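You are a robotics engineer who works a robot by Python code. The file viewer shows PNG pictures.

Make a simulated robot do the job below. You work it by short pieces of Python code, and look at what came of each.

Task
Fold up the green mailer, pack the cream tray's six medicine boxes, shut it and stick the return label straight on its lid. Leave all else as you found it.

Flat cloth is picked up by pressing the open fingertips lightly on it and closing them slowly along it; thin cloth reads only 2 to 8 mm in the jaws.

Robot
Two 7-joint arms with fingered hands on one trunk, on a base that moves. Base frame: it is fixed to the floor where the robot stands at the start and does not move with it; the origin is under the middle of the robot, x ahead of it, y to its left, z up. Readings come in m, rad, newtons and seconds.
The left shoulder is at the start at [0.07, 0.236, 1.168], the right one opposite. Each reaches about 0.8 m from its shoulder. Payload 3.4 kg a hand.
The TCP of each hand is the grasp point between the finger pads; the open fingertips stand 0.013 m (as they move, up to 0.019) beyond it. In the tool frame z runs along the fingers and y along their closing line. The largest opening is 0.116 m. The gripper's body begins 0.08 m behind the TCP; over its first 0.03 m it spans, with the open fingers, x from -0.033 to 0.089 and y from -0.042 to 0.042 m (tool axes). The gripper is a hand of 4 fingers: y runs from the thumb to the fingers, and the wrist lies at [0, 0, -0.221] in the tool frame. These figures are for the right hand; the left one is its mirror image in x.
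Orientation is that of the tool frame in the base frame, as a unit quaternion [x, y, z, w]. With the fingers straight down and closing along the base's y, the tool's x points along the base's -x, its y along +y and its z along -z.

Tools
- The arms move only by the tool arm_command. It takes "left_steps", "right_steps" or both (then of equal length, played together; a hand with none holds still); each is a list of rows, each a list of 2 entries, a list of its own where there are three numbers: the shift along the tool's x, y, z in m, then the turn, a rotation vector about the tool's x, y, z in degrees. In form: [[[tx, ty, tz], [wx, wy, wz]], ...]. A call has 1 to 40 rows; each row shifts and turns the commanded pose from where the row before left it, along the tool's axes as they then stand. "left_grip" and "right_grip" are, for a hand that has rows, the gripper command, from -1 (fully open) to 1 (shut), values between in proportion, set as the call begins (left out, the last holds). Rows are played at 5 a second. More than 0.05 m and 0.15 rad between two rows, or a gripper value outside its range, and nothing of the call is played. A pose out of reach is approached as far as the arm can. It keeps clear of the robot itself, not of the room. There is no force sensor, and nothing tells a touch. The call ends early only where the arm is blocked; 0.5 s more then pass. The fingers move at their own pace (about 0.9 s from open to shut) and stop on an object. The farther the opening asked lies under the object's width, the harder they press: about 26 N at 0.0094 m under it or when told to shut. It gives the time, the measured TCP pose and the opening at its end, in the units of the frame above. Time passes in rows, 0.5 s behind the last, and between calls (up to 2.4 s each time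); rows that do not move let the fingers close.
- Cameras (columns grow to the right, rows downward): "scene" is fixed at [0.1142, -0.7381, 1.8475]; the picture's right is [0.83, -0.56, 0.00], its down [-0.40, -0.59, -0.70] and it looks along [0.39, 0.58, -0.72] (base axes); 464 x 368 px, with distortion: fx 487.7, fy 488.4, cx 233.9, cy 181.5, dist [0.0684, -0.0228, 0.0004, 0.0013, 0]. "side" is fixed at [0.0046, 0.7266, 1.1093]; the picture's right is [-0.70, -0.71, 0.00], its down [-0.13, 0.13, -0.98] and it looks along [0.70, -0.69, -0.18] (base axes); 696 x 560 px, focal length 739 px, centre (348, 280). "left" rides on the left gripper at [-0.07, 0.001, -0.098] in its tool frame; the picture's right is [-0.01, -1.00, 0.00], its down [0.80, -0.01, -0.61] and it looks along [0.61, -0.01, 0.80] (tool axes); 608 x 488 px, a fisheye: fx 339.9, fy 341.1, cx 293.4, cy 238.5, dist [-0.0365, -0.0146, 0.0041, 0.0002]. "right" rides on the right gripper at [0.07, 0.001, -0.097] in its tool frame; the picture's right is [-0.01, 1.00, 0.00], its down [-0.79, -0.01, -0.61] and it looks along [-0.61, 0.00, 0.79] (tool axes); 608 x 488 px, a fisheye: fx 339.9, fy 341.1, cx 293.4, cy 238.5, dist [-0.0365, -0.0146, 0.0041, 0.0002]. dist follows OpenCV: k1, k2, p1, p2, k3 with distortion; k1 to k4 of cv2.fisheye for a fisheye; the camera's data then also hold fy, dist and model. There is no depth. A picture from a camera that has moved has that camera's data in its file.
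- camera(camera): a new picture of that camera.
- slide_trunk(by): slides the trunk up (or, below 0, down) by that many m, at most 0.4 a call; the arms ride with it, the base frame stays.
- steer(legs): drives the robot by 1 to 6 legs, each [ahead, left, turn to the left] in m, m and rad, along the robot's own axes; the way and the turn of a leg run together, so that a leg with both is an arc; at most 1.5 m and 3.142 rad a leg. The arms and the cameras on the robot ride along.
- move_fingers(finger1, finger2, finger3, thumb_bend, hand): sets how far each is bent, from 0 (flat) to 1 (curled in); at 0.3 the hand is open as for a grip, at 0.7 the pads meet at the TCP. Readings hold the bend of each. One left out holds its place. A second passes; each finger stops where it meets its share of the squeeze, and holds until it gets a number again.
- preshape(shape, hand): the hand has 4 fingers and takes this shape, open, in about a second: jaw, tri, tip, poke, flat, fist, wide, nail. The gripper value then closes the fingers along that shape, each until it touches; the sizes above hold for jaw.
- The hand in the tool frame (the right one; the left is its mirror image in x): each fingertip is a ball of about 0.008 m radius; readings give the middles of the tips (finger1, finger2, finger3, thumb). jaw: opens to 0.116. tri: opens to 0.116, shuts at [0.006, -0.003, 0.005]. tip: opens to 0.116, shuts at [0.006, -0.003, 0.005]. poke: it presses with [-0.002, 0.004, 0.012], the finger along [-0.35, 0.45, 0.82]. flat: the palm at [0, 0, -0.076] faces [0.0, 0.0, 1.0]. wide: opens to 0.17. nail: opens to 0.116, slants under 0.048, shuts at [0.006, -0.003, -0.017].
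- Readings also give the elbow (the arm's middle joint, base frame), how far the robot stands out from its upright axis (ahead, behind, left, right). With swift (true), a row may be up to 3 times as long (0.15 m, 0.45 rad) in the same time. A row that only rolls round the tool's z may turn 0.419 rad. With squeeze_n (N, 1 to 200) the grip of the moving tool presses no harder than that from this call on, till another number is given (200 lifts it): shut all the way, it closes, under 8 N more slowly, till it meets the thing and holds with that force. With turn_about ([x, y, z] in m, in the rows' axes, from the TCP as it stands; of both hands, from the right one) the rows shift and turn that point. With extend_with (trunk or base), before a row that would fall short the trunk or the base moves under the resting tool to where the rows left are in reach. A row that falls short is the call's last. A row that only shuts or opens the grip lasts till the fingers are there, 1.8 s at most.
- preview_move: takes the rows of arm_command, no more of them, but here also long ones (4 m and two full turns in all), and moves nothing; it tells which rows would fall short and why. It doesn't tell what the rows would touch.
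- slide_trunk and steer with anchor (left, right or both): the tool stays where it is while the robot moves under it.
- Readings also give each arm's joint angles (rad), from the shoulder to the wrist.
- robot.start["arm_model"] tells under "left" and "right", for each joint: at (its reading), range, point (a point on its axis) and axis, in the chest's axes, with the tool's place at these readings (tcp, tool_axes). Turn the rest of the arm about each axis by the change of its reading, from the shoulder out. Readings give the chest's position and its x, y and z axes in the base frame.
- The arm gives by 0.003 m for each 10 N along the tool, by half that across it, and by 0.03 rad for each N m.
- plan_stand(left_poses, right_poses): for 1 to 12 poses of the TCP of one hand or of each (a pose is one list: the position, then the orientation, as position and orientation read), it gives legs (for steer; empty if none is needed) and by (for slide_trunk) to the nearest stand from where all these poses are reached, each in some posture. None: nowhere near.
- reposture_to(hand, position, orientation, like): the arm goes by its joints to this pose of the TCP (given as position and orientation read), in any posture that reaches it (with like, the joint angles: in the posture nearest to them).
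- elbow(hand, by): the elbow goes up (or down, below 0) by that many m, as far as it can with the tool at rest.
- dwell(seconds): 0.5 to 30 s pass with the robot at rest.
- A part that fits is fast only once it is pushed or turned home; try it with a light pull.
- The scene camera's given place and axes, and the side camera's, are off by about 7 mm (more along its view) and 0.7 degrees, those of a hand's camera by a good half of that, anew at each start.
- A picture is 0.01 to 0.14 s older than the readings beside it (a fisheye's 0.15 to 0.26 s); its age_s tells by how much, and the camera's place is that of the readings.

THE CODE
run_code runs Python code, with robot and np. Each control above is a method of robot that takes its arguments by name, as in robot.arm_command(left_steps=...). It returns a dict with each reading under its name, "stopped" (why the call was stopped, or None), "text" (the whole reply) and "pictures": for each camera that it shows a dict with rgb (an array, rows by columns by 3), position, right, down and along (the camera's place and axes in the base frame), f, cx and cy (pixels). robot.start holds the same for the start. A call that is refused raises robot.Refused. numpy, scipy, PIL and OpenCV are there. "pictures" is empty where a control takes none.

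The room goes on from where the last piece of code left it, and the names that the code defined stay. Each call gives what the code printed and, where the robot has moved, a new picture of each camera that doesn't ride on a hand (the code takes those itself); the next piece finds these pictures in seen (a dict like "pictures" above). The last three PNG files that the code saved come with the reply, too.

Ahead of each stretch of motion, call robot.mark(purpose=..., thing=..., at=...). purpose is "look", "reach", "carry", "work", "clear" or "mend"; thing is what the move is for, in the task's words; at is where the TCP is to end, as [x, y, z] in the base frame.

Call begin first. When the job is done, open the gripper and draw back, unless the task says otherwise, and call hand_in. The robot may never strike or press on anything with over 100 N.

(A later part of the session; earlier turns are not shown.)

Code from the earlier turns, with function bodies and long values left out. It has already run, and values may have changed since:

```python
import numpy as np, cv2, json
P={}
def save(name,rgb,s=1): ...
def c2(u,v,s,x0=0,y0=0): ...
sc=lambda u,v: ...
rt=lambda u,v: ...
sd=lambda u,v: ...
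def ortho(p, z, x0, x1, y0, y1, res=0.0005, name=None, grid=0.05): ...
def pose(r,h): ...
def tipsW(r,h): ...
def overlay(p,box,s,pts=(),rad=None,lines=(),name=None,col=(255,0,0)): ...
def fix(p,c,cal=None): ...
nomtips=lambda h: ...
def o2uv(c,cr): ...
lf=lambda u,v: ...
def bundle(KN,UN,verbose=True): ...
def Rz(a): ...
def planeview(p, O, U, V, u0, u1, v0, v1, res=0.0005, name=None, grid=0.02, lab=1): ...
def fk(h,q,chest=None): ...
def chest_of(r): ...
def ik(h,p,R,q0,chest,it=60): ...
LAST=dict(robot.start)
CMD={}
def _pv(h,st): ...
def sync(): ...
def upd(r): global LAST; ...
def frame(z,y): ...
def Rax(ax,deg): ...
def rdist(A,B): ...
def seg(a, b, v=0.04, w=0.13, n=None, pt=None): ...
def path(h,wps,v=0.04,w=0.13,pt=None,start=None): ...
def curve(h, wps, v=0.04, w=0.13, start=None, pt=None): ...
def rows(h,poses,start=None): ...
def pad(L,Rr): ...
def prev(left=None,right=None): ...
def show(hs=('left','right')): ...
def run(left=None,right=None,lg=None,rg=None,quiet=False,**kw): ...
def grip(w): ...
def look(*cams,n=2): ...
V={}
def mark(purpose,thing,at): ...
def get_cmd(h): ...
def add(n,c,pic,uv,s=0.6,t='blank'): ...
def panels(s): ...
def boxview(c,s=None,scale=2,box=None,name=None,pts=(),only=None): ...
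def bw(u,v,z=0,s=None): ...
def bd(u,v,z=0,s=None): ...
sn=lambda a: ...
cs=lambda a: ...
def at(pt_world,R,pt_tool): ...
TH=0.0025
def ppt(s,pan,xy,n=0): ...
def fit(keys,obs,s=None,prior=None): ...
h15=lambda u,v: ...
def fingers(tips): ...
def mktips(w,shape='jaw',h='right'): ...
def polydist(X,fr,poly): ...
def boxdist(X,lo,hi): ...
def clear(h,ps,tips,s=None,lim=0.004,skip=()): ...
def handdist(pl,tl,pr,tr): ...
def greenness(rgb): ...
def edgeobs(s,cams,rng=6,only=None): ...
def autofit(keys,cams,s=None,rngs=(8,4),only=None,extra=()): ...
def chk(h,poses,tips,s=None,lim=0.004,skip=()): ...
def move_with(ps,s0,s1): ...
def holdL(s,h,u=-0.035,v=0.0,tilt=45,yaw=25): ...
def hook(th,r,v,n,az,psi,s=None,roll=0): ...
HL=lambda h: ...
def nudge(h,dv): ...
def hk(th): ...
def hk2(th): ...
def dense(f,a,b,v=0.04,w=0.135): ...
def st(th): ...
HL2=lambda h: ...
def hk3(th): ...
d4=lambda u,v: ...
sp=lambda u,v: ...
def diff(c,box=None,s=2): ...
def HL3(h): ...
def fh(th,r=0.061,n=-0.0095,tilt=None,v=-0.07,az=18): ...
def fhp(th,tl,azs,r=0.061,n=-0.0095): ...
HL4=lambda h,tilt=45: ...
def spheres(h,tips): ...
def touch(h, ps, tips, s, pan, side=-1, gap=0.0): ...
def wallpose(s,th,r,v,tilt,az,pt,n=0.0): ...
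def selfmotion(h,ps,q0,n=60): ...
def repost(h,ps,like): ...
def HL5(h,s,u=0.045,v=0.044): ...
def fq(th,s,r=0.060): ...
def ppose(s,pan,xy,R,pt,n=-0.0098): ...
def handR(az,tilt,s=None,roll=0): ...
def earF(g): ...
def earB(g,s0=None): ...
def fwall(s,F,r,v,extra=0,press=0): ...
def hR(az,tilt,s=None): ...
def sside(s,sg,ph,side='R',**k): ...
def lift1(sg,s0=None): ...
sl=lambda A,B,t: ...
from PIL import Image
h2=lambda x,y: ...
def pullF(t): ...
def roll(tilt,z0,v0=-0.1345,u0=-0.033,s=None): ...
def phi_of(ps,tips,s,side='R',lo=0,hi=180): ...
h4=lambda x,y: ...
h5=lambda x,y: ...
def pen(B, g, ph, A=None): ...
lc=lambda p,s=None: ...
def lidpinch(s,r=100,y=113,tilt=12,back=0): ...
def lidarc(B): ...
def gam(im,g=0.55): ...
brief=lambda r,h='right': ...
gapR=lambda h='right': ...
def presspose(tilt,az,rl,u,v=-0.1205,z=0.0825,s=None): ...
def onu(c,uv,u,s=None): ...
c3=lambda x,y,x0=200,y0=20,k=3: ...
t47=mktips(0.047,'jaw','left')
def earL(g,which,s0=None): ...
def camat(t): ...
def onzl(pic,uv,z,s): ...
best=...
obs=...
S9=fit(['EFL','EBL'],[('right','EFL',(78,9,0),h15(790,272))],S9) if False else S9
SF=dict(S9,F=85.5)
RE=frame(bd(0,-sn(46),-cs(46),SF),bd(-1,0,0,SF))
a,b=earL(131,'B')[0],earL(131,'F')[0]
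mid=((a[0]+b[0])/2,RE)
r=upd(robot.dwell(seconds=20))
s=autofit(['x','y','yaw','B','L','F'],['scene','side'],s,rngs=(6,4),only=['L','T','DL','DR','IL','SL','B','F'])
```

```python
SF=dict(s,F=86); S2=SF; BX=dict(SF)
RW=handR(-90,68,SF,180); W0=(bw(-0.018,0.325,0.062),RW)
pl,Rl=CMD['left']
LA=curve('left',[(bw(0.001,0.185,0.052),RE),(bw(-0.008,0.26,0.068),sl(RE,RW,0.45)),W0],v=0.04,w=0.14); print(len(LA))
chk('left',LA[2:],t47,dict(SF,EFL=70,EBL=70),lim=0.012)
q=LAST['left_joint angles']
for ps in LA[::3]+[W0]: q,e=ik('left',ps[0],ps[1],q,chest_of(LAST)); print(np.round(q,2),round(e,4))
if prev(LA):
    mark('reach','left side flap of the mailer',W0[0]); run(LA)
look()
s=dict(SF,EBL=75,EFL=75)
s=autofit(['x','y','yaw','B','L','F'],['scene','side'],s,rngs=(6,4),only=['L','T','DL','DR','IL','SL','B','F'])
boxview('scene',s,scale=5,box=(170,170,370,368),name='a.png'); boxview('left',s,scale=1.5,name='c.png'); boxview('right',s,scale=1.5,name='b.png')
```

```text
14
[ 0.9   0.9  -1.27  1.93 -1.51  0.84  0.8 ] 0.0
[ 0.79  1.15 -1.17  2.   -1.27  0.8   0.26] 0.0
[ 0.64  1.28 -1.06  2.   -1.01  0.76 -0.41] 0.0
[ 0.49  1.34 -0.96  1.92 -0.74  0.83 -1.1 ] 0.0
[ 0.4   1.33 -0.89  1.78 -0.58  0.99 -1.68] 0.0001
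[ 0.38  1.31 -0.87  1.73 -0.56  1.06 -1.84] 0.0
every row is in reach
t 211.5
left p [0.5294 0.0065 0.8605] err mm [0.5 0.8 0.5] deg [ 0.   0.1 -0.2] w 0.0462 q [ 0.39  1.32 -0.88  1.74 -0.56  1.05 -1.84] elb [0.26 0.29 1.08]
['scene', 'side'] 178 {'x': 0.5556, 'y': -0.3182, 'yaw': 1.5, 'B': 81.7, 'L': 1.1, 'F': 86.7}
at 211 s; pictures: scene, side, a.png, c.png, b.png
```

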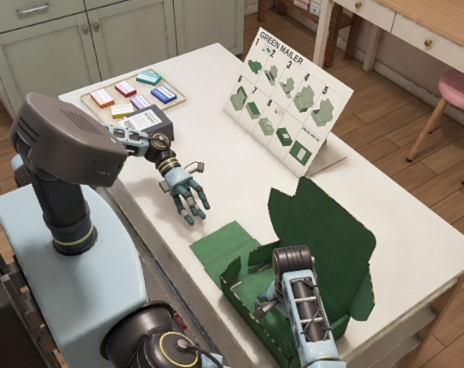

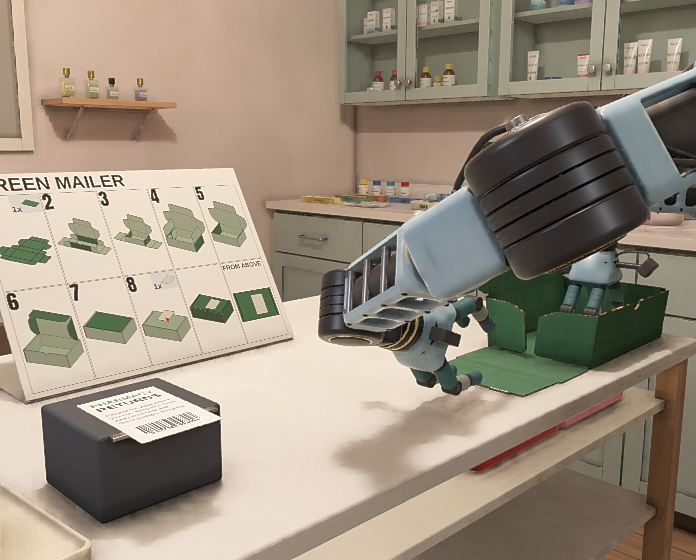

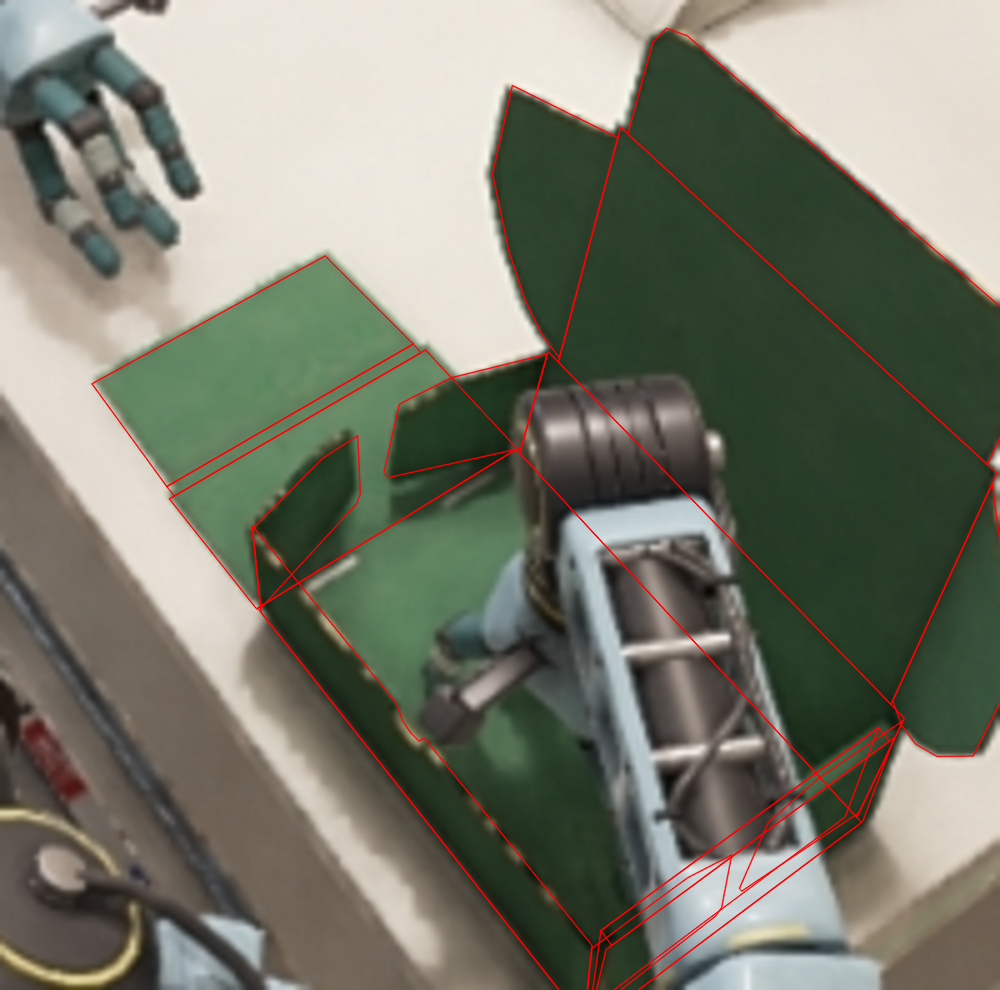

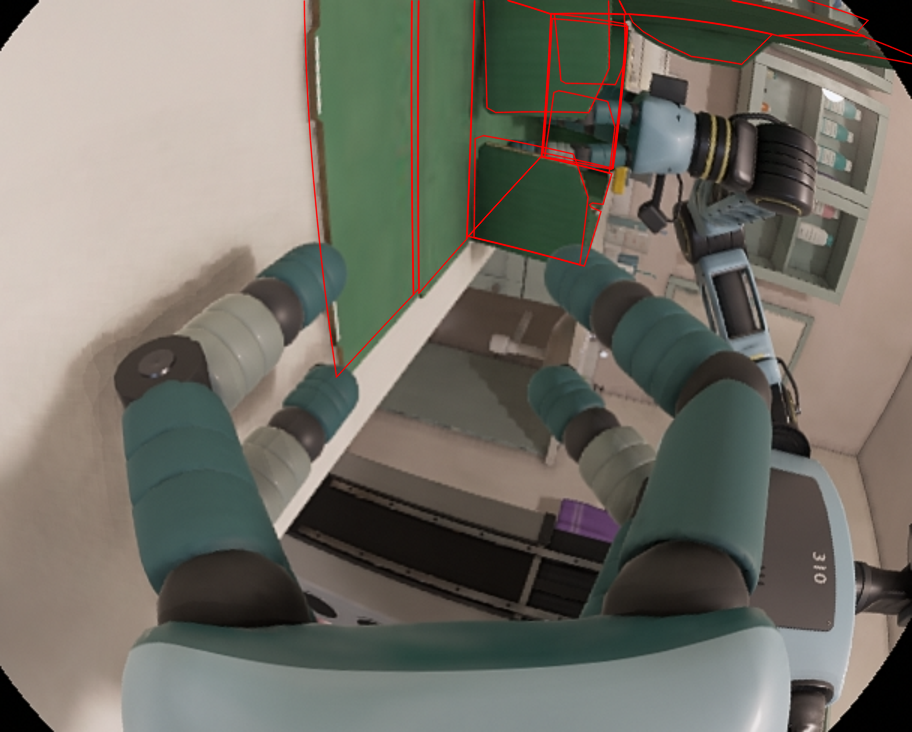

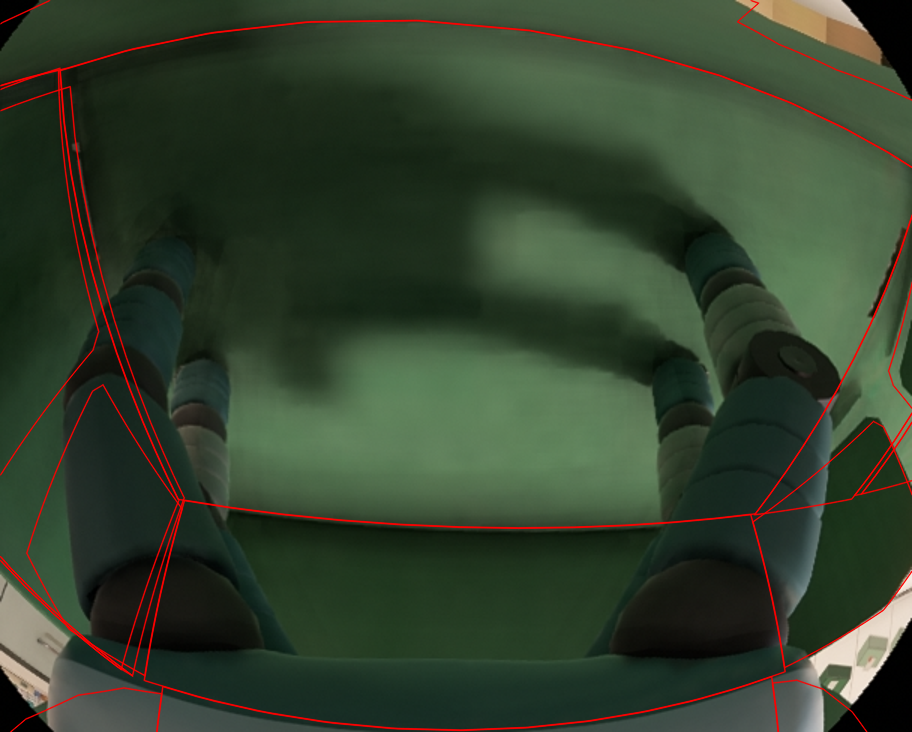

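```python
SF=dict(s,F=85.5,EFL=72,EBL=75); S2=SF; BX=dict(SF)
PR=fwall(SF,85.5,0.052,-0.035,extra=-1.5); print(PR[1][:,0])
pr,Rr_=CMD['right']; t50=mktips(0.05)
RA=curve('right',[(pr+[0,0,0.05],sl(Rr_,PR[1],0.2)),(bw(-0.04,-0.033,0.108),sl(Rr_,PR[1],0.55)),fwall(SF,85.5,0.102,-0.035,extra=-1.5),PR],v=0.035,w=0.14)
print(len(RA)); chk('right',RA,t50,SF,lim=0.006)
def rolled(s,rho):
    t=dict(s,roll=rho); e=bw(0,-0.1262,0,s); c=e+Rz(s['yaw'])@Rax([1,0,0],rho)@[0,0.1262,TH/2]; t.update(x=c[0],y=c[1],z=c[2]); return t
def rollpose(ps,s,rho):
    e=bw(0,-0.1262,0,s); Q=Rax(bd(1,0,0,s),rho); return (e+Q@(ps[0]-e),Q@ps[1])
if prev(None,RA+[rollpose(PR,SF,16)]):
    mark('reach','front wall of the mailer',PR[0]); run(None,RA,rg=grip(0.05))
look()
s=autofit(['x','y','yaw','B','L','F'],['scene','side'],SF,rngs=(6,4),only=['L','T','DL','DR','IL','SL','B','F'])
boxview('scene',s,scale=5,box=(170,170,370,368),name='a.png'); boxview('right',s,scale=1.5,name='b.png')
```

```text
[ 0.0264 -0.9997 -0.    ]
13
every row is in reach
t 214.7
right p [ 0.4706 -0.354   0.857 ] err mm [-0.1  1.5  0.9] deg [0.1 0.2 0.1] w 0.0502 q [ 1.01  0.96 -1.32  2.4   1.1  -1.63 -1.79] elb [ 0.37 -0.65  1.06]
['scene', 'side'] 159 {'x': 0.5564, 'y': -0.3183, 'yaw': 1.7, 'B': 82.3, 'L': 0.5, 'F': 85.1}
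at 215 s; pictures: scene, side, a.png, b.png
```

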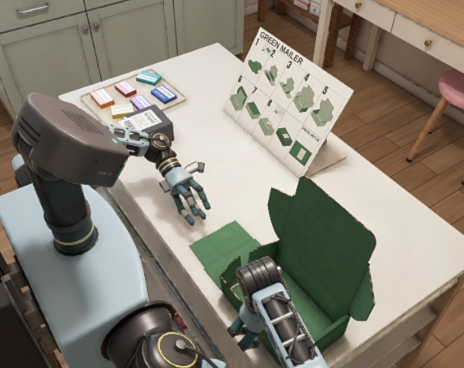

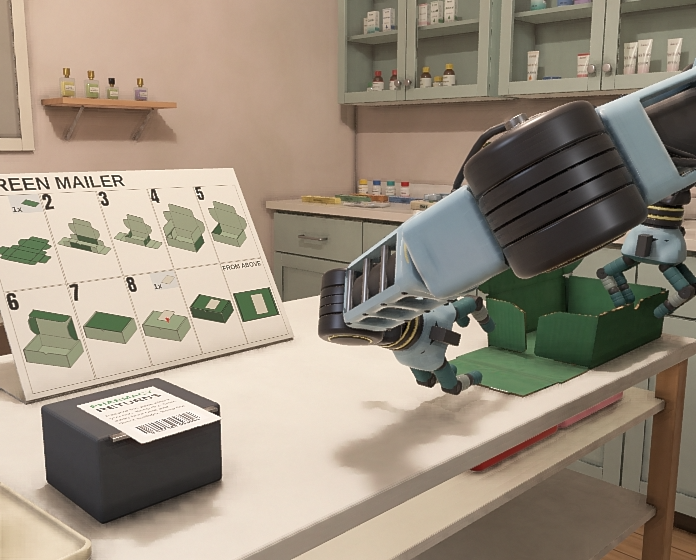

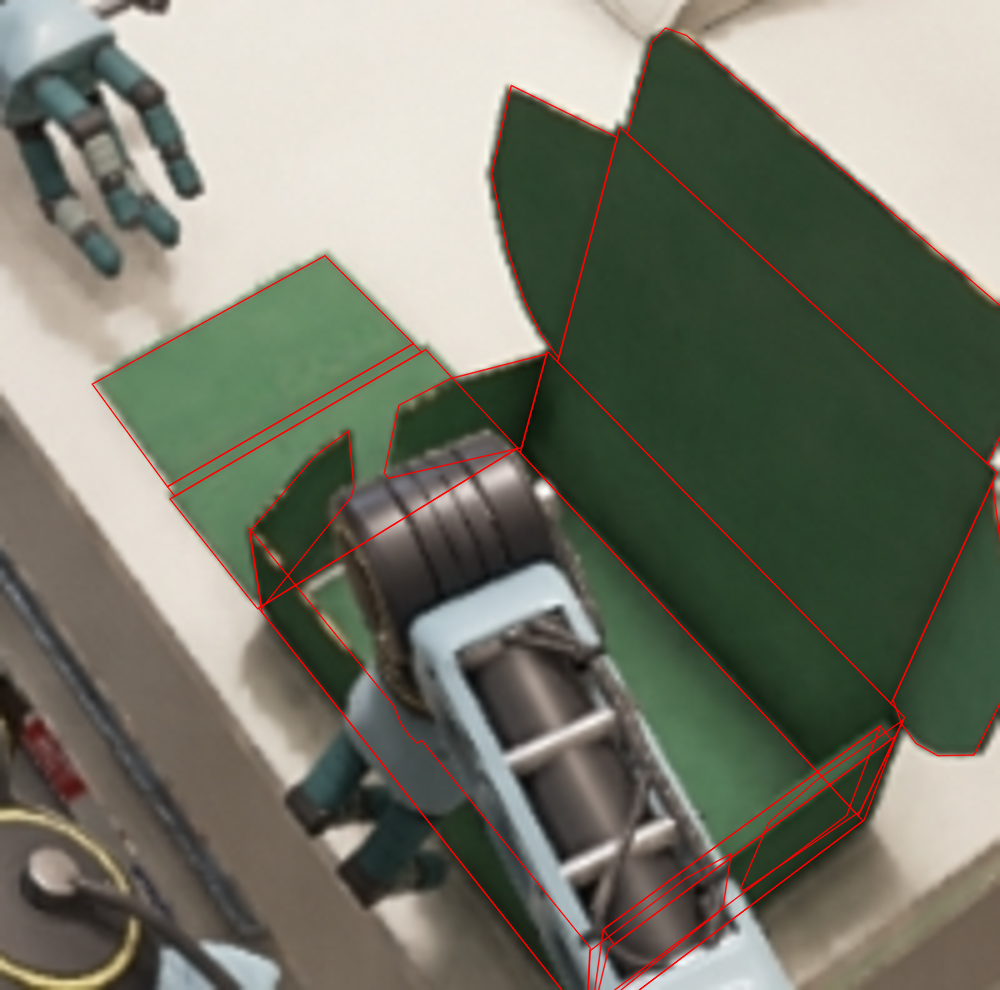

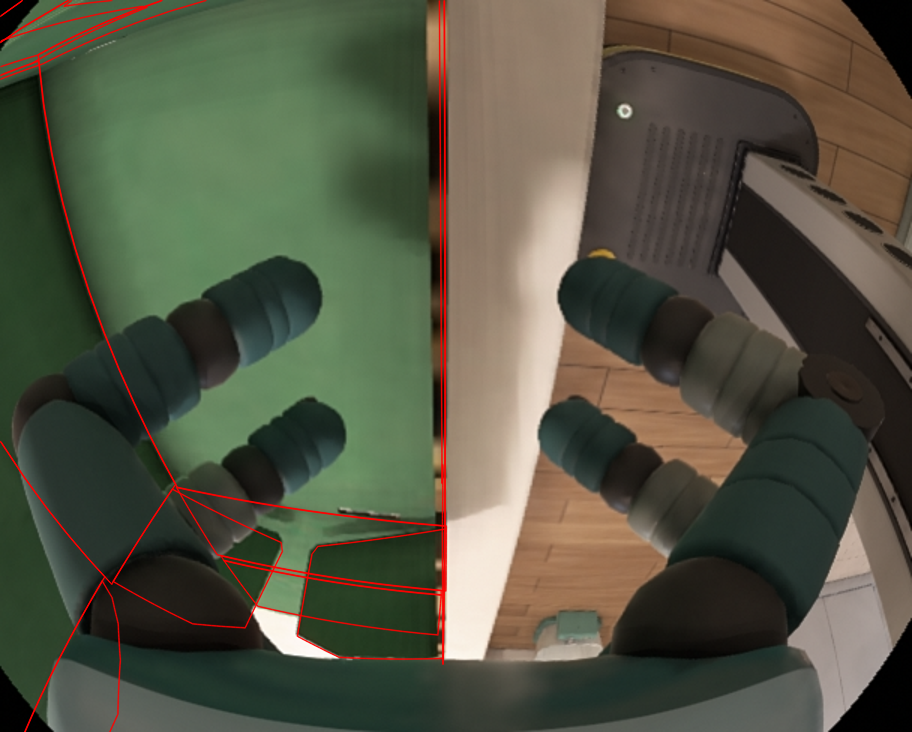

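```python
SF=dict(s,F=85.2,EFL=72,EBL=75); S2=SF; BX=dict(SF)
mark('reach','front wall of the mailer',PR[0])
r=upd(robot.preshape(shape='jaw',hand='right')); print(r['t'],r['right_width'])
PR=fwall(SF,85.2,0.052,-0.035,extra=-1.5)
run(None,[PR],rg=grip(0.008)); print(gapR())
run(None,[PR],rg=1.0,squeeze_n=200); print(gapR(),LAST['right_fingertips'])
look('right'); boxview('right',SF,scale=1.5,name='b.png')
```

```text
215.6 0.112
t 216.4
right p [ 0.471  -0.3543  0.8566] err mm [-0.2  1.4  0.6] deg [-0.2  0.2 -0. ] w 0.074 q [ 1.01  0.95 -1.32  2.41  1.09 -1.64 -1.78] elb [ 0.37 -0.65  1.06]
89.8
t 218.7
right p [ 0.4712 -0.3536  0.8556] err mm [-0.   2.1 -0.4] deg [-0.3  0.1  0.1] w 0.0 q [ 1.01  0.95 -1.32  2.4   1.09 -1.64 -1.78] elb [ 0.37 -0.65  1.06]
12.2 [[0.0192, 0.0076, 0.0054], [-0.0187, 0.0072, 0.0046], [-0.0189, -0.0047, 0.0045], [0.0193, -0.0048, 0.0046]]
at 219 s; pictures: scene, side, b.png
```

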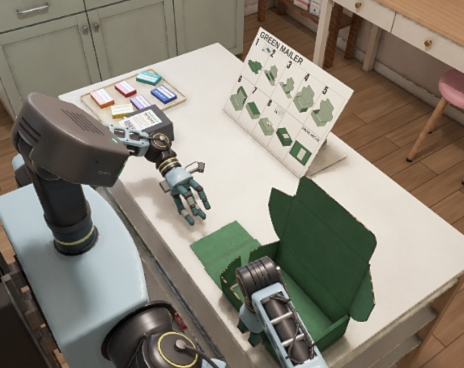

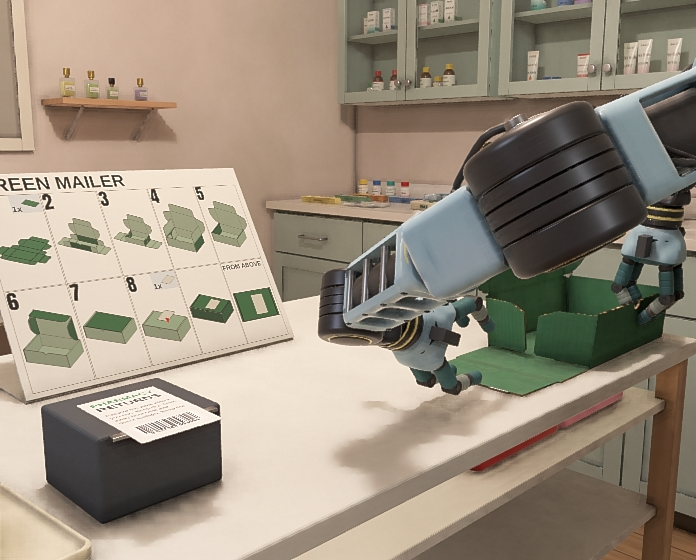

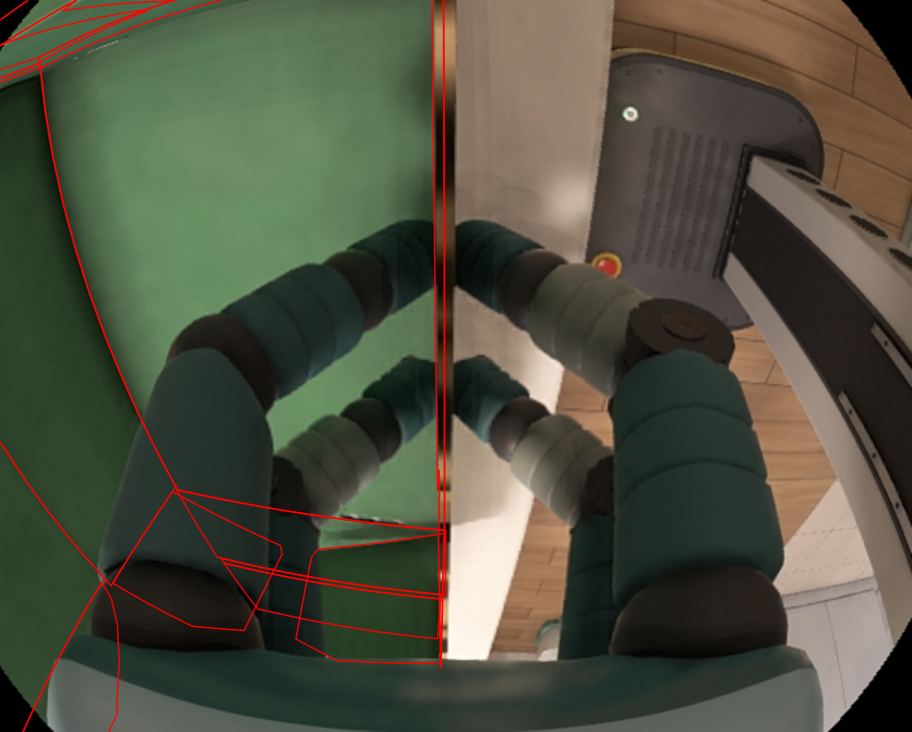

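```python
pinL=np.array([0,-0.0315,0.005]); poutL=np.array([0,0.0315,0.005])
def liftL(sg,rho=0,s0=None,gap=0.0):
    s0=s0 or SF; f=lambda Y:np.interp(sg,[0,20,42,70,90],Y)
    s=sside(rolled(s0,rho),sg,f([0,3,5,8,12]),'L'); R=handR(-90,f([72,72,72,71,68]),s0,180)
    O,Rp=panels(s)[1]['IL']; sy=np.sign(Rp[:,1]@bd(1,0,0,s0))
    return touch('left',ppose(s,'IL',(f([57,52,46,42,42]),sy*-26),R,pinL),t47,s,'IL',gap=gap),s
def leanF(ps,s,d):
    h=bw(-0.0813,0,TH/2,s); Q=Rax(bd(0,1,0,s),d); return (h+Q@(ps[0]-h),Q@ps[1])
RHO=16
PRl=leanF(PR,SF,-3)
und,s_=liftL(0,RHO,gap=0.005); print(lc(und[0]),clear('left',und,t47,s_,0.015))
Ra=[rollpose(leanF(PR,SF,-3*t),SF,RHO*t) for t in np.linspace(0,1,6)[1:]]
pre=(und[0]+bd(0,0.038,0.0),und[1])
La=seg(CMD['left'],pre,n=5)+seg(pre,und,n=2); Ra+= [Ra[-1]]*2
for i,ps in enumerate(La): print(i,lc(ps[0]),clear('left',ps,t47,rolled(SF,RHO*min(1,(i+1)/5)),0.012))
ts_=np.linspace(0,1,8)
Lc=[liftL(42*t,RHO*(1-t))[0] for t in ts_]; Rc_=[rollpose(PRl,SF,RHO*(1-t)) for t in ts_]
for t,ps in zip(ts_,Lc): print(lc(ps[0]),clear('left',ps,t47,liftL(42*t,RHO*(1-t))[1],0.012))
prev(La+Lc,Ra+Rc_)
```

```text
[-26.  273.4  55.1] {'IL': ('f3_mid', 5.0), 'table': ('f1_prox', 7.3)}
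0 [-19.6 322.   60.6] {}
1 [-21.2 319.3  59.3] {}
2 [-22.8 316.7  57.9] {'table': ('f2_prox', 11.5)}
3 [-24.4 314.   56.5] {'table': ('f2_prox', 9.4)}
4 [-26.  311.4  55.1] {'table': ('f1_prox', 7.3)}
5 [-26.  292.4  55.1] {'table': ('f1_prox', 7.3)}
6 [-26.  273.4  55.1] {'IL': ('f3_mid', 5.0), 'table': ('f1_prox', 7.3)}
[-26.  271.9  60.4] {'IL': ('f3_mid', 0.0)}
[-26. 271.  62.] {'IL': ('f3_mid', 0.0)}
[-26.  268.8  63.2] {'IL': ('f3_mid', 0.0)}
[-26.  265.2  63.8] {'IL': ('f3_mid', -0.0)}
[-26.  260.5  63.4] {'IL': ('f3_mid', -0.0)}
[-26.  254.7  62.3] {'IL': ('f3_mid', -0.0)}
[-26.  247.8  60.5] {'IL': ('f3_mid', -0.0)}
[-26.  241.4  56.5] {'IL': ('f3_nail', 0.0), 'table': ('f1_prox', 8.7)}
every row is in reach
at 219 s; pictures: scene, side
```

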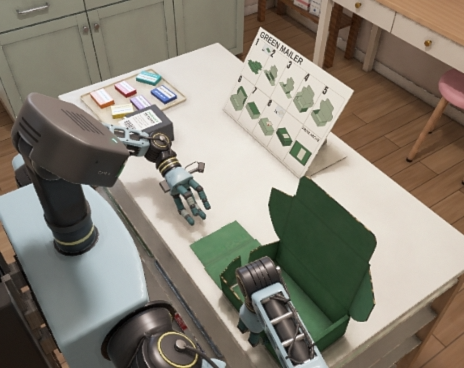

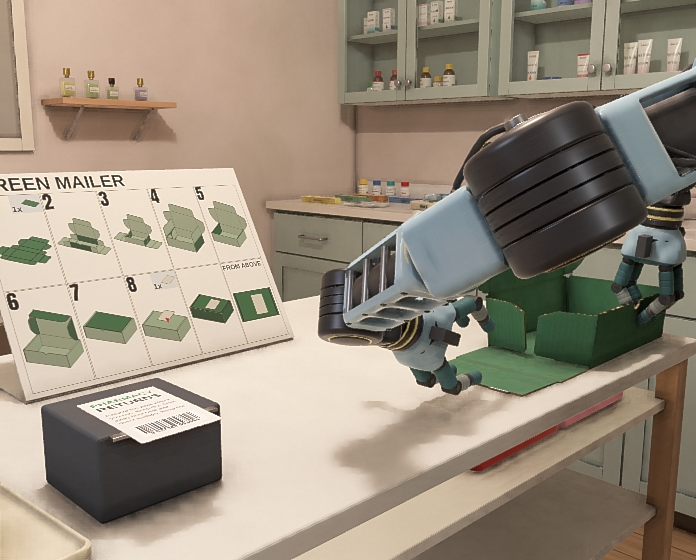

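```python
mark('work','left side flap of the mailer',Ra[4][0]); run(La[:5],Ra[:5])
look()
s=rolled(dict(SF,F=83),RHO)
s=autofit(['x','y','z','yaw','roll','B'],['scene','side'],s,rngs=(10,6,4),only=['L','T','DL','DR','IL','SL','B','F'])
print(clear('left',und,t47,s,0.02))
boxview('side',s,scale=4,box=(400,130,696,410),name='a.png'); boxview('left',s,scale=1.5,name='c.png')
```

```text
t 221.1
left p [ 0.5213 -0.0084  0.8539] err mm [-0.1 -0.6  0.8] deg [ 0.1  0.  -0.3] w 0.0462 q [ 0.34  1.29 -0.87  1.74 -0.5   1.04 -1.92] elb [0.26 0.28 1.07]
right p [ 0.4708 -0.3739  0.8779] err mm [ 2.   1.4 -0.7] deg [-0.2  0.5  0.2] w 0.0 q [ 0.93  1.33 -1.19  2.51  1.27 -1.22 -1.99] elb [ 0.29 -0.7   1.11]
['scene', 'side'] 148 {'x': 0.5574, 'y': -0.3245, 'z': 0.832, 'yaw': 1.0, 'roll': 16.0, 'B': 82.8}
{'IL': ('f3_mid', 4.0), 'table': ('f1_prox', 7.3)}
at 221 s; pictures: scene, side, a.png, c.png
```

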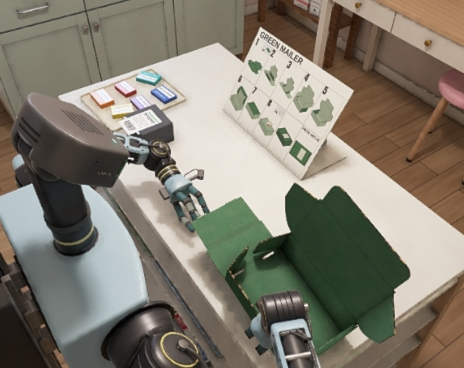

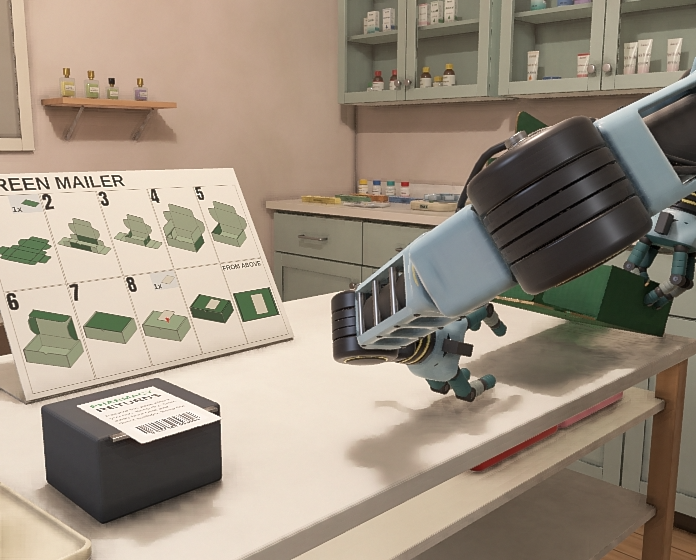

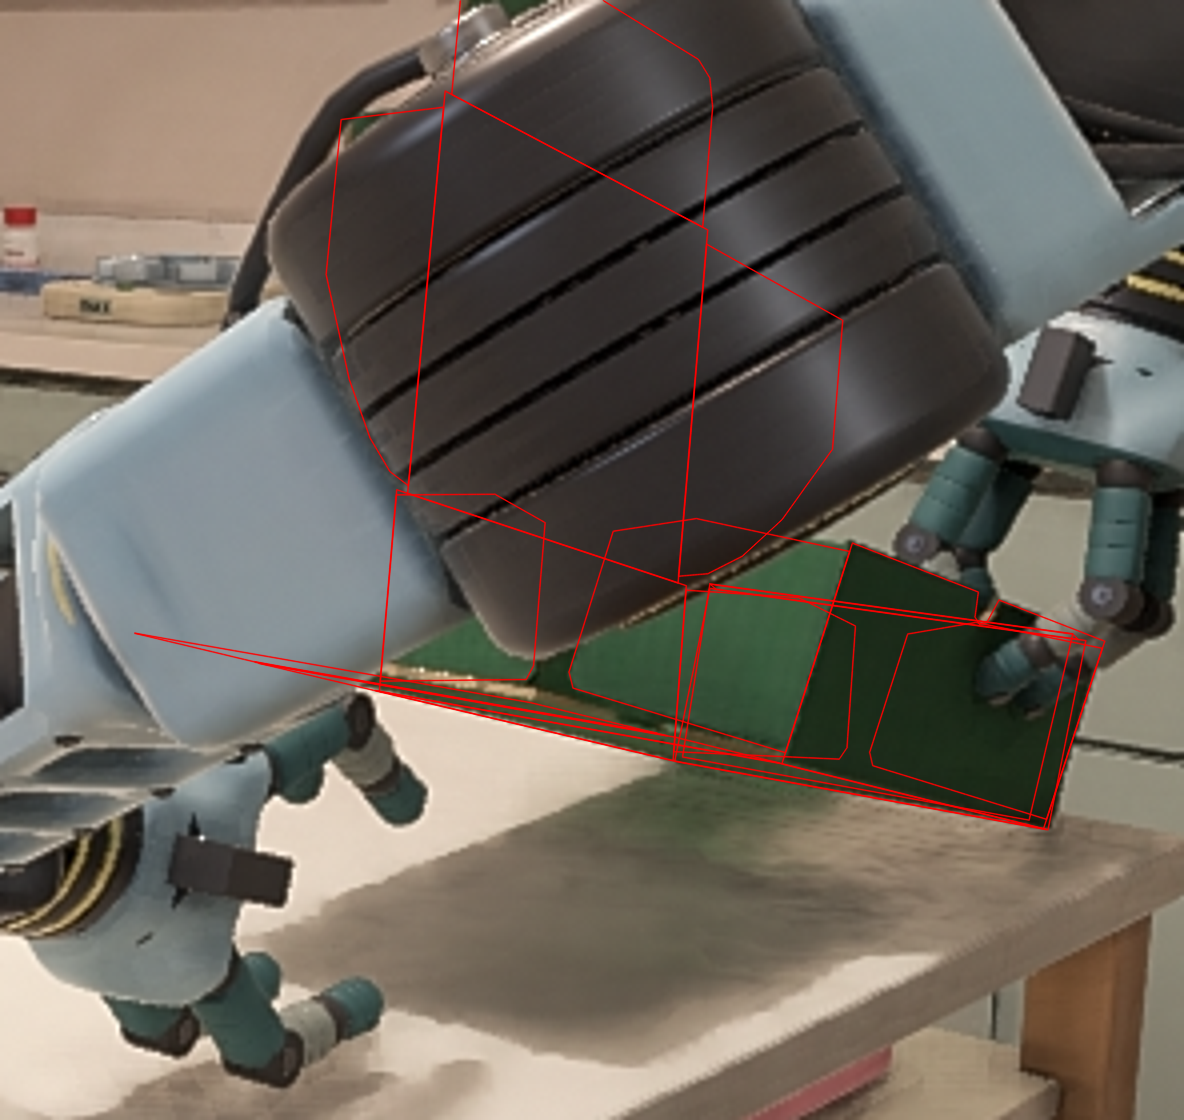

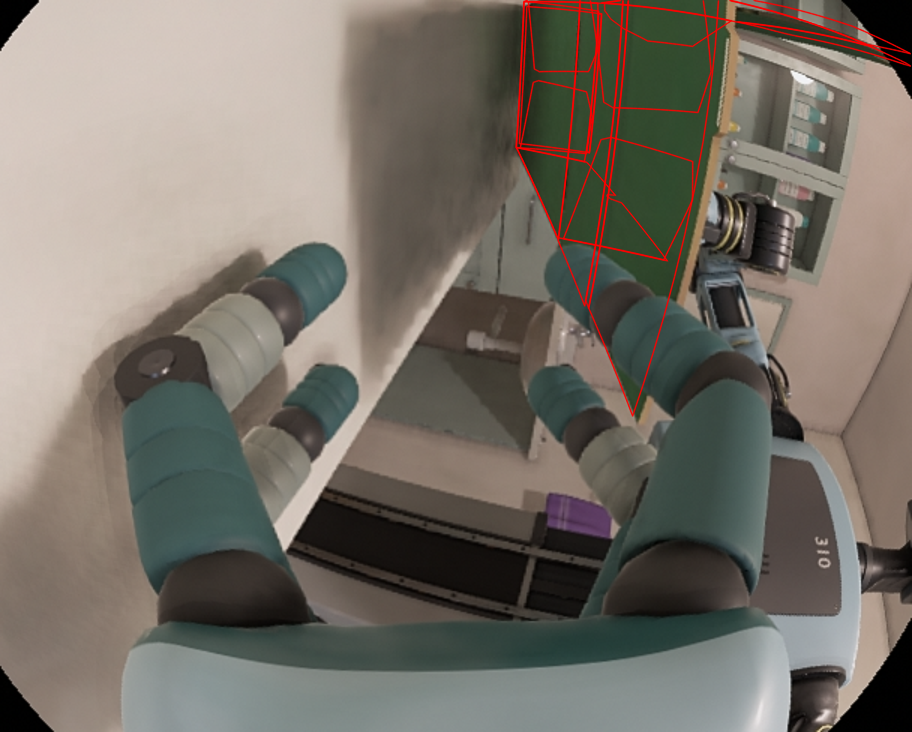

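```python
look('scene','side','left','right')
import inspect
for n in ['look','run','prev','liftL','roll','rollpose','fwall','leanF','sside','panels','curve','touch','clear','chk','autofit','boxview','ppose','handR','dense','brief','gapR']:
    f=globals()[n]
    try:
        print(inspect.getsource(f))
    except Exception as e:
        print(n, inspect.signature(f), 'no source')
print(SF)
print(len(La),len(Ra),len(Lc),len(Rc_))
for i,(a,b) in enumerate(zip(La+Lc,Ra+Rc_)):
    print(i,np.round(a[0],4),np.round(b[0],4))
save(P['scene']['rgb'],'a') if False else None
```

```text
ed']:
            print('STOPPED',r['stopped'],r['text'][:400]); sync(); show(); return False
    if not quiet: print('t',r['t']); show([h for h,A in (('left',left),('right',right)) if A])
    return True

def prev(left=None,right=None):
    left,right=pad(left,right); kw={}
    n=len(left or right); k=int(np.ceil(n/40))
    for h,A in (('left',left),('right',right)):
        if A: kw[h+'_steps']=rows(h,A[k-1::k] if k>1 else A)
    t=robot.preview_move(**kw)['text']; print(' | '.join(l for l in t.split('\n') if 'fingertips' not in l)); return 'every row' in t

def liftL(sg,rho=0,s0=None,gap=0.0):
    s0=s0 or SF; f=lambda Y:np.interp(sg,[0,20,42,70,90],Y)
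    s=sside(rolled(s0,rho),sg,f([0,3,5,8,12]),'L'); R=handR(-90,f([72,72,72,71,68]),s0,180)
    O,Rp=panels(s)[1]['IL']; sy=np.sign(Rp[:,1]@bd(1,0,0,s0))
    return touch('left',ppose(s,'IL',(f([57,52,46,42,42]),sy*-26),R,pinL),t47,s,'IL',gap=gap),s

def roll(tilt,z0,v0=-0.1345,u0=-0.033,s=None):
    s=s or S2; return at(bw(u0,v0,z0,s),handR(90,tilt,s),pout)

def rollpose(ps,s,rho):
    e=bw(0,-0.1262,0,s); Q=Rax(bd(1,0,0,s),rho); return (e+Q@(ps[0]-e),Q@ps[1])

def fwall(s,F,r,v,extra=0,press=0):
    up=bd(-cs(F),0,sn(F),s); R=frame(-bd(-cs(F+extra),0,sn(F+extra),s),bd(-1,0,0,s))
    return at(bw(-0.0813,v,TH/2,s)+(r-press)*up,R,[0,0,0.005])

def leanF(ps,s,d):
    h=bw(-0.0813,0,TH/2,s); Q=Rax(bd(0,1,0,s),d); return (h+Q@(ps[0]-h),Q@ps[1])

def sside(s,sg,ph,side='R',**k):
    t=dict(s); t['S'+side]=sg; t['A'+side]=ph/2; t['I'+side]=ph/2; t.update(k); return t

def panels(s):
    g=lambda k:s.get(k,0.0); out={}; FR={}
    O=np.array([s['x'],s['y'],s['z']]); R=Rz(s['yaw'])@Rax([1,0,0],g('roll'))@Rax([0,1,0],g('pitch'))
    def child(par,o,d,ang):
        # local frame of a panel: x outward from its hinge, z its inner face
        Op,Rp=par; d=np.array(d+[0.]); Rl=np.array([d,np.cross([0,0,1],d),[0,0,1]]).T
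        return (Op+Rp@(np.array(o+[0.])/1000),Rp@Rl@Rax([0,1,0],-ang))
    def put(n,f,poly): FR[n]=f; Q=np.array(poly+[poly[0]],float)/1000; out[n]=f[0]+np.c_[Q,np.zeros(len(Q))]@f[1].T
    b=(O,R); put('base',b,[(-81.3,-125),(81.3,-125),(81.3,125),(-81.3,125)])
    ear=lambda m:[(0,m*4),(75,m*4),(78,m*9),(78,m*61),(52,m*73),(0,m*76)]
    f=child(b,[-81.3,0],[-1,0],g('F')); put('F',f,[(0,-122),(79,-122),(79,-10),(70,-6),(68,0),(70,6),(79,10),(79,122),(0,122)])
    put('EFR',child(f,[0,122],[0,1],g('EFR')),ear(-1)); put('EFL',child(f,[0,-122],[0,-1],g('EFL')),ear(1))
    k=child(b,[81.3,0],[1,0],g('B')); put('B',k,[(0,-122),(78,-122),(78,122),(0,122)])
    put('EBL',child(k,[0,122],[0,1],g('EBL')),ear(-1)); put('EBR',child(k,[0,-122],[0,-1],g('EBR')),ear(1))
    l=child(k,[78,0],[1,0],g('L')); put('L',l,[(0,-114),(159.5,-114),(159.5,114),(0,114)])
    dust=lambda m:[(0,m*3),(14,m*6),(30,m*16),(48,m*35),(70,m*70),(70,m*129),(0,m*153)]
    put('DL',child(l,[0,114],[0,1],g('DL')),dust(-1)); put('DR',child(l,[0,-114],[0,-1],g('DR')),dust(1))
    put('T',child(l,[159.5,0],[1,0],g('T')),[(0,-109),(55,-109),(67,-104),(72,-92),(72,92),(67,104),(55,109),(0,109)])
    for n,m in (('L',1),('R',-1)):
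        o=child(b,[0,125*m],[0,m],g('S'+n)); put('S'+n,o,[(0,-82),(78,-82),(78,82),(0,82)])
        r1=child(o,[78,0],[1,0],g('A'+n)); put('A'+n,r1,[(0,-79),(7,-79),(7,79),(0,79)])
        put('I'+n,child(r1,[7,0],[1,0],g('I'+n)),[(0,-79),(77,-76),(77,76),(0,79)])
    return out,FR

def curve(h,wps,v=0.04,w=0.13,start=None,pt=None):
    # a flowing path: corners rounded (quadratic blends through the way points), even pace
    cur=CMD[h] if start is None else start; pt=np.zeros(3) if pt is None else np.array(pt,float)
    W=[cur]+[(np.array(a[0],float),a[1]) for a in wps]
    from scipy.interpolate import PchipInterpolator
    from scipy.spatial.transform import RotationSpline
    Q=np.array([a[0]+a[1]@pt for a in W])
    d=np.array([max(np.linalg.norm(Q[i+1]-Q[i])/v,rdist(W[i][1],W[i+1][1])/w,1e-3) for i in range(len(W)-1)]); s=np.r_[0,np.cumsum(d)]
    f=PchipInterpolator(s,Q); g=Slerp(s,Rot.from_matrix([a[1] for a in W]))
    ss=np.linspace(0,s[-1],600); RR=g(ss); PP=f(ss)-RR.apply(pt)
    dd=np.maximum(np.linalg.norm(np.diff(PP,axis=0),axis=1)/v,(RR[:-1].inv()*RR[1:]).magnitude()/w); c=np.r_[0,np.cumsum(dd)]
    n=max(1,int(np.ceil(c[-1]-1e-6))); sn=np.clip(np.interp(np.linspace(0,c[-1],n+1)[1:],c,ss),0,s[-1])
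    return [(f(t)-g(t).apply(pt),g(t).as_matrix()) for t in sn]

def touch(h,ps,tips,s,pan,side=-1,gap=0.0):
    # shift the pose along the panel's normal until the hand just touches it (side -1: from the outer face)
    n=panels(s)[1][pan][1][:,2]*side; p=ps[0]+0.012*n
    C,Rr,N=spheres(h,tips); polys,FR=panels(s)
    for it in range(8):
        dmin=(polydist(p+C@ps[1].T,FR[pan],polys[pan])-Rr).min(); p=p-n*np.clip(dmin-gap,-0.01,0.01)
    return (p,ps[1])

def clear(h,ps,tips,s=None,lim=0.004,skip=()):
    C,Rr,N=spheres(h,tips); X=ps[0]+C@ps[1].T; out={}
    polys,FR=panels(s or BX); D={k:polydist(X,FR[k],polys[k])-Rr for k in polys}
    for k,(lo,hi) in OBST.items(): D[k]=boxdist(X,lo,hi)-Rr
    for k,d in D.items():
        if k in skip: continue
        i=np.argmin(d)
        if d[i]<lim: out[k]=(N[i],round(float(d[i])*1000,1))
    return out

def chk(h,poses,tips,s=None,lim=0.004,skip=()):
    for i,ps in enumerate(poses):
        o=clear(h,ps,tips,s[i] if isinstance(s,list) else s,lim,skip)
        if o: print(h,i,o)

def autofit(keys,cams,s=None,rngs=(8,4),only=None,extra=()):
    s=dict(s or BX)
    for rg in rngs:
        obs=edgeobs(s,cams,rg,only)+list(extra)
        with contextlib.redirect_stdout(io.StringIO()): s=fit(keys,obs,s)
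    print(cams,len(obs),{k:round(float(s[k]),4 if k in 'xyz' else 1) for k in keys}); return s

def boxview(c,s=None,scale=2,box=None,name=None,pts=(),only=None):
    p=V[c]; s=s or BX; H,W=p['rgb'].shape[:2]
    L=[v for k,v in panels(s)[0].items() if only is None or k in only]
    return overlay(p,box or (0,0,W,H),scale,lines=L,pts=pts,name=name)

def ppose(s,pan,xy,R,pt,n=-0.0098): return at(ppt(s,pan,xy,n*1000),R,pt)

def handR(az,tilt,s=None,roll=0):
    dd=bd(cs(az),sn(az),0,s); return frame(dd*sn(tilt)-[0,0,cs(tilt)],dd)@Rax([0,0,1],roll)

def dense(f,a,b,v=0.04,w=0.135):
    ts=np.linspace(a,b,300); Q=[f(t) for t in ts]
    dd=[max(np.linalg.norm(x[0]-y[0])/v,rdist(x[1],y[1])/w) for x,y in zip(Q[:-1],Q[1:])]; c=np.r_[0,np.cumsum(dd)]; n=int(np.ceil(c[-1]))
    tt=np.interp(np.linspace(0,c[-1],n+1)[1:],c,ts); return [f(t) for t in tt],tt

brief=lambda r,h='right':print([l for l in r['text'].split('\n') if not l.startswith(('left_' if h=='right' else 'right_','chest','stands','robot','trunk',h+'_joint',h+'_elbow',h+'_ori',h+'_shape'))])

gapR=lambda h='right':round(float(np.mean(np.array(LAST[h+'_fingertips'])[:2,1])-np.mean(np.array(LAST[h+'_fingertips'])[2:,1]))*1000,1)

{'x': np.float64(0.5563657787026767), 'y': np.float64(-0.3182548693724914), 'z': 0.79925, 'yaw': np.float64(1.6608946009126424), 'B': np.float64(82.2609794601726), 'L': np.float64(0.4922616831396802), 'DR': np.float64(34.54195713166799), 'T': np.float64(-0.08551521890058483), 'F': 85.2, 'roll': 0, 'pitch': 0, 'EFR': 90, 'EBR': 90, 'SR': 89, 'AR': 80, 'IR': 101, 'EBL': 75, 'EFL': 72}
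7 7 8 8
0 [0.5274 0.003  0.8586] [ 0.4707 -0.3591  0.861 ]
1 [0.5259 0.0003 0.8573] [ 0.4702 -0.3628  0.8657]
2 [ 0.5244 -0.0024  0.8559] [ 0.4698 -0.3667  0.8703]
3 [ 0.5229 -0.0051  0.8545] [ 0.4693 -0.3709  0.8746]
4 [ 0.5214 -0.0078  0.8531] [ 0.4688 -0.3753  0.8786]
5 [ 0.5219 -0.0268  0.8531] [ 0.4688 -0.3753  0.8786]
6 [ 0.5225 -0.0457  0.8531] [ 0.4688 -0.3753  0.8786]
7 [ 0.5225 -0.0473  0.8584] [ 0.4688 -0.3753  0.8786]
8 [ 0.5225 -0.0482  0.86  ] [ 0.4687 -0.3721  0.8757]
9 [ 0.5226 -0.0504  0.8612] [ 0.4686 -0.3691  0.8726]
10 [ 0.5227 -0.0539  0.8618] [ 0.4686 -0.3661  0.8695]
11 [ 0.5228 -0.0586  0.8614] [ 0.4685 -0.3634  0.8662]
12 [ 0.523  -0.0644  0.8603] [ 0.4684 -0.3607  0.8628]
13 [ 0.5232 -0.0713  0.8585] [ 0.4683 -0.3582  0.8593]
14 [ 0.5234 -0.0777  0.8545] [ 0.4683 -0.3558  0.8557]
at 221 s; pictures: none, as the robot has not moved
```

```python
st=rolled(SF,16)
boxview('scene',st,2,name='a')
boxview('side',st,1.5,name='b')
boxview('left',st,1.5,name='c')
```

```text
Traceback (most recent call last):
  File "code132", line 2, in <module>
    boxview('scene',st,2,name='a')
    ~~~~~~~^^^^^^^^^^^^^^^^^^^^^^^
  File "code13", line 38, in boxview
    return overlay(p,box or (0,0,W,H),scale,lines=L,pts=pts,name=name)
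  File "code5", line 26, in overlay
    if name: Image.fromarray(im).save(name)
             ~~~~~~~~~~~~~~~~~~~~~~~~^^^^^^
ValueError: unknown file extension:
at 221 s; pictures: none, as the robot has not moved
```

```python
boxview('scene',st,2,name='a.png')
boxview('side',st,1.5,name='b.png')
boxview('left',st,1.5,name='c.png')
```

```text
at 221 s; pictures: a.png, b.png, c.png
```

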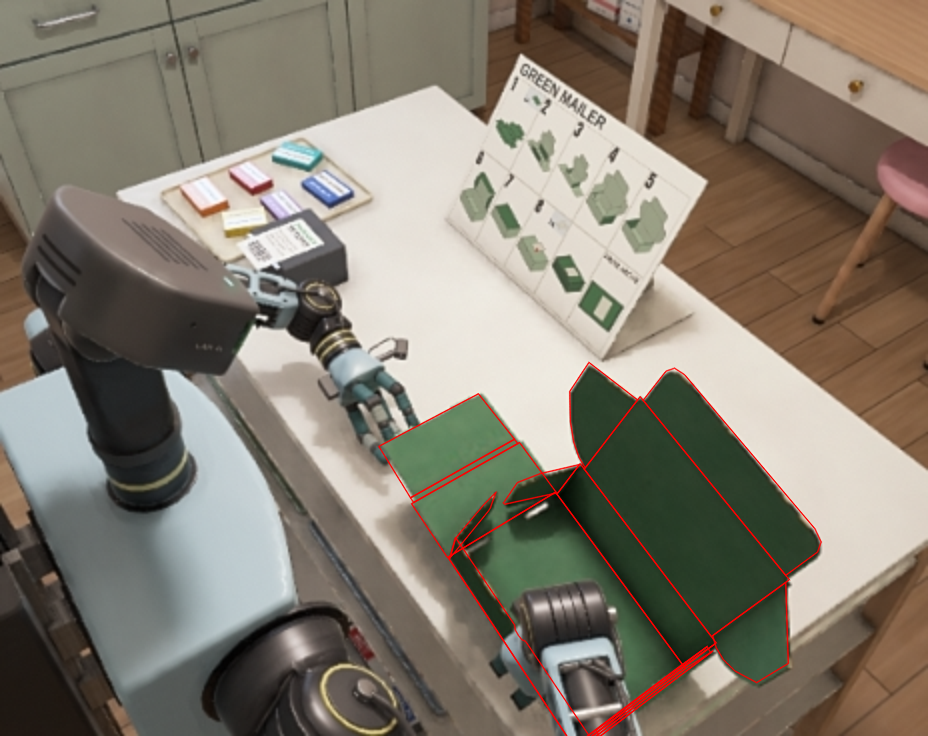

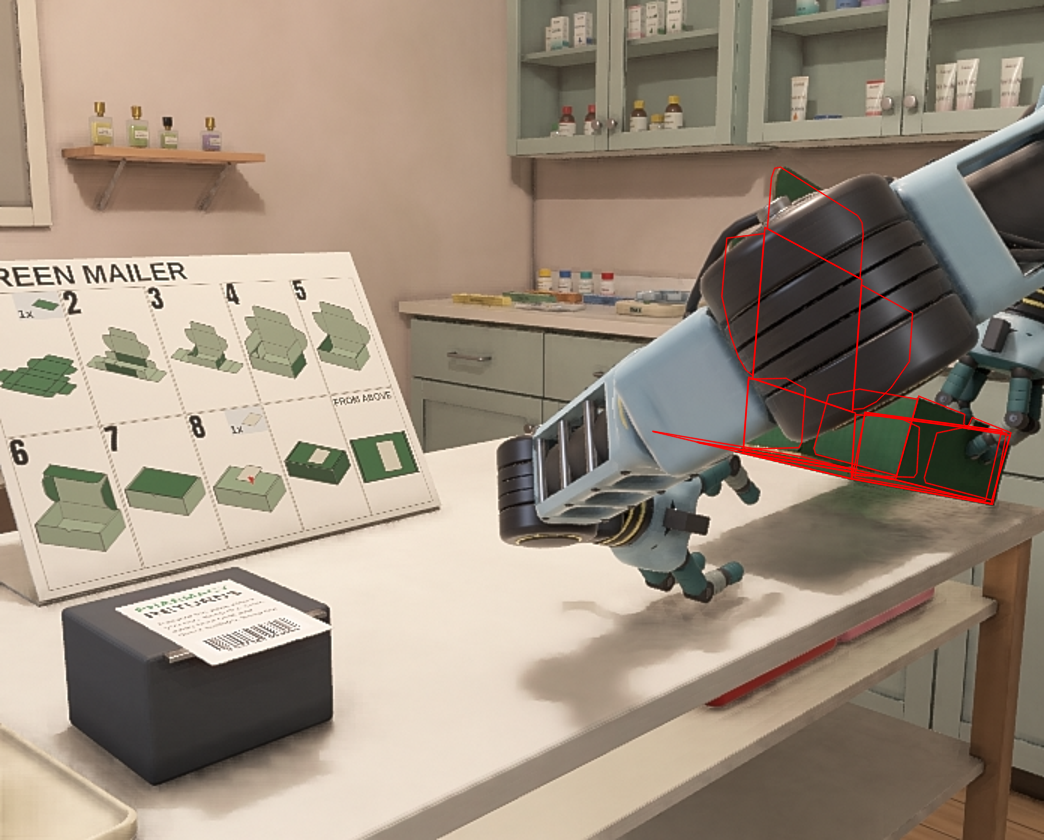

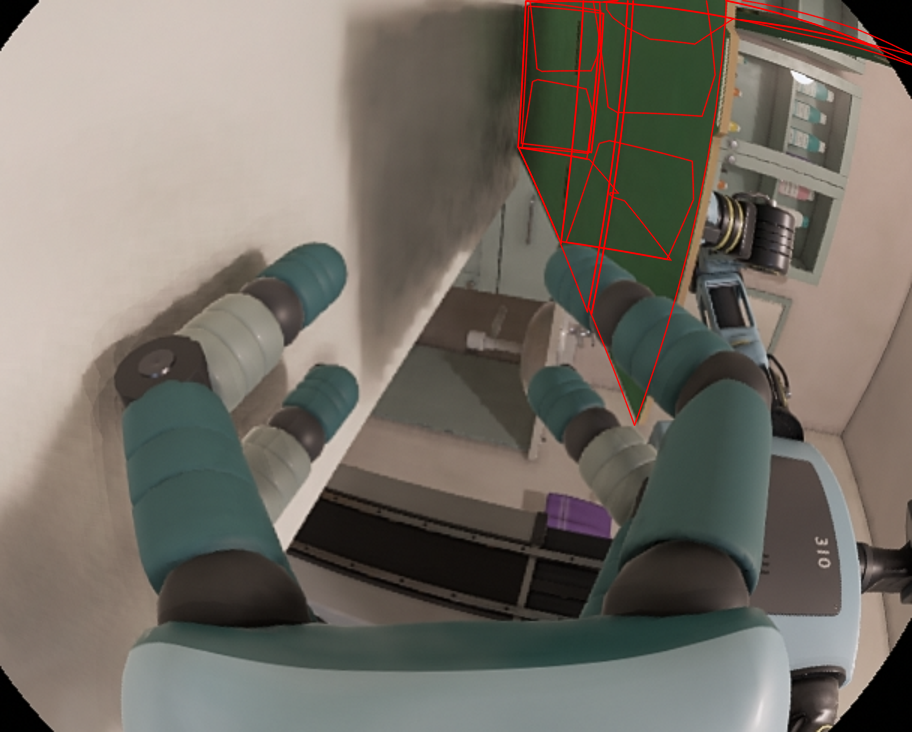

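```python
mark('work','green mailer left side wall',Lc[-1][0])
run(La[5:]+Lc,Ra[5:]+Rc_)
look()
s=sside(dict(SF,F=82),42,5,'L')
boxview('scene',s,3,(150,160,430,368),name='a.png')
boxview('side',s,3,(380,100,696,420),name='b.png')
boxview('right',s,1.5,name='c.png')
```

```text
t 223.6
left p [ 0.5238 -0.0768  0.8556] err mm [0.4 0.9 1.1] deg [-0.   0.  -0.3] w 0.0452 q [ 0.39  1.18 -0.92  1.84 -0.64  0.88 -1.77] elb [0.27 0.27 1.04]
right p [ 0.4687 -0.3554  0.8562] err mm [0.4 0.4 0.5] deg [ 0.3 -0.2 -0.2] w 0.0 q [ 0.98  0.98 -1.32  2.46  1.01 -1.63 -1.76] elb [ 0.36 -0.65  1.06]
at 224 s; pictures: scene, side, a.png, b.png, c.png
```

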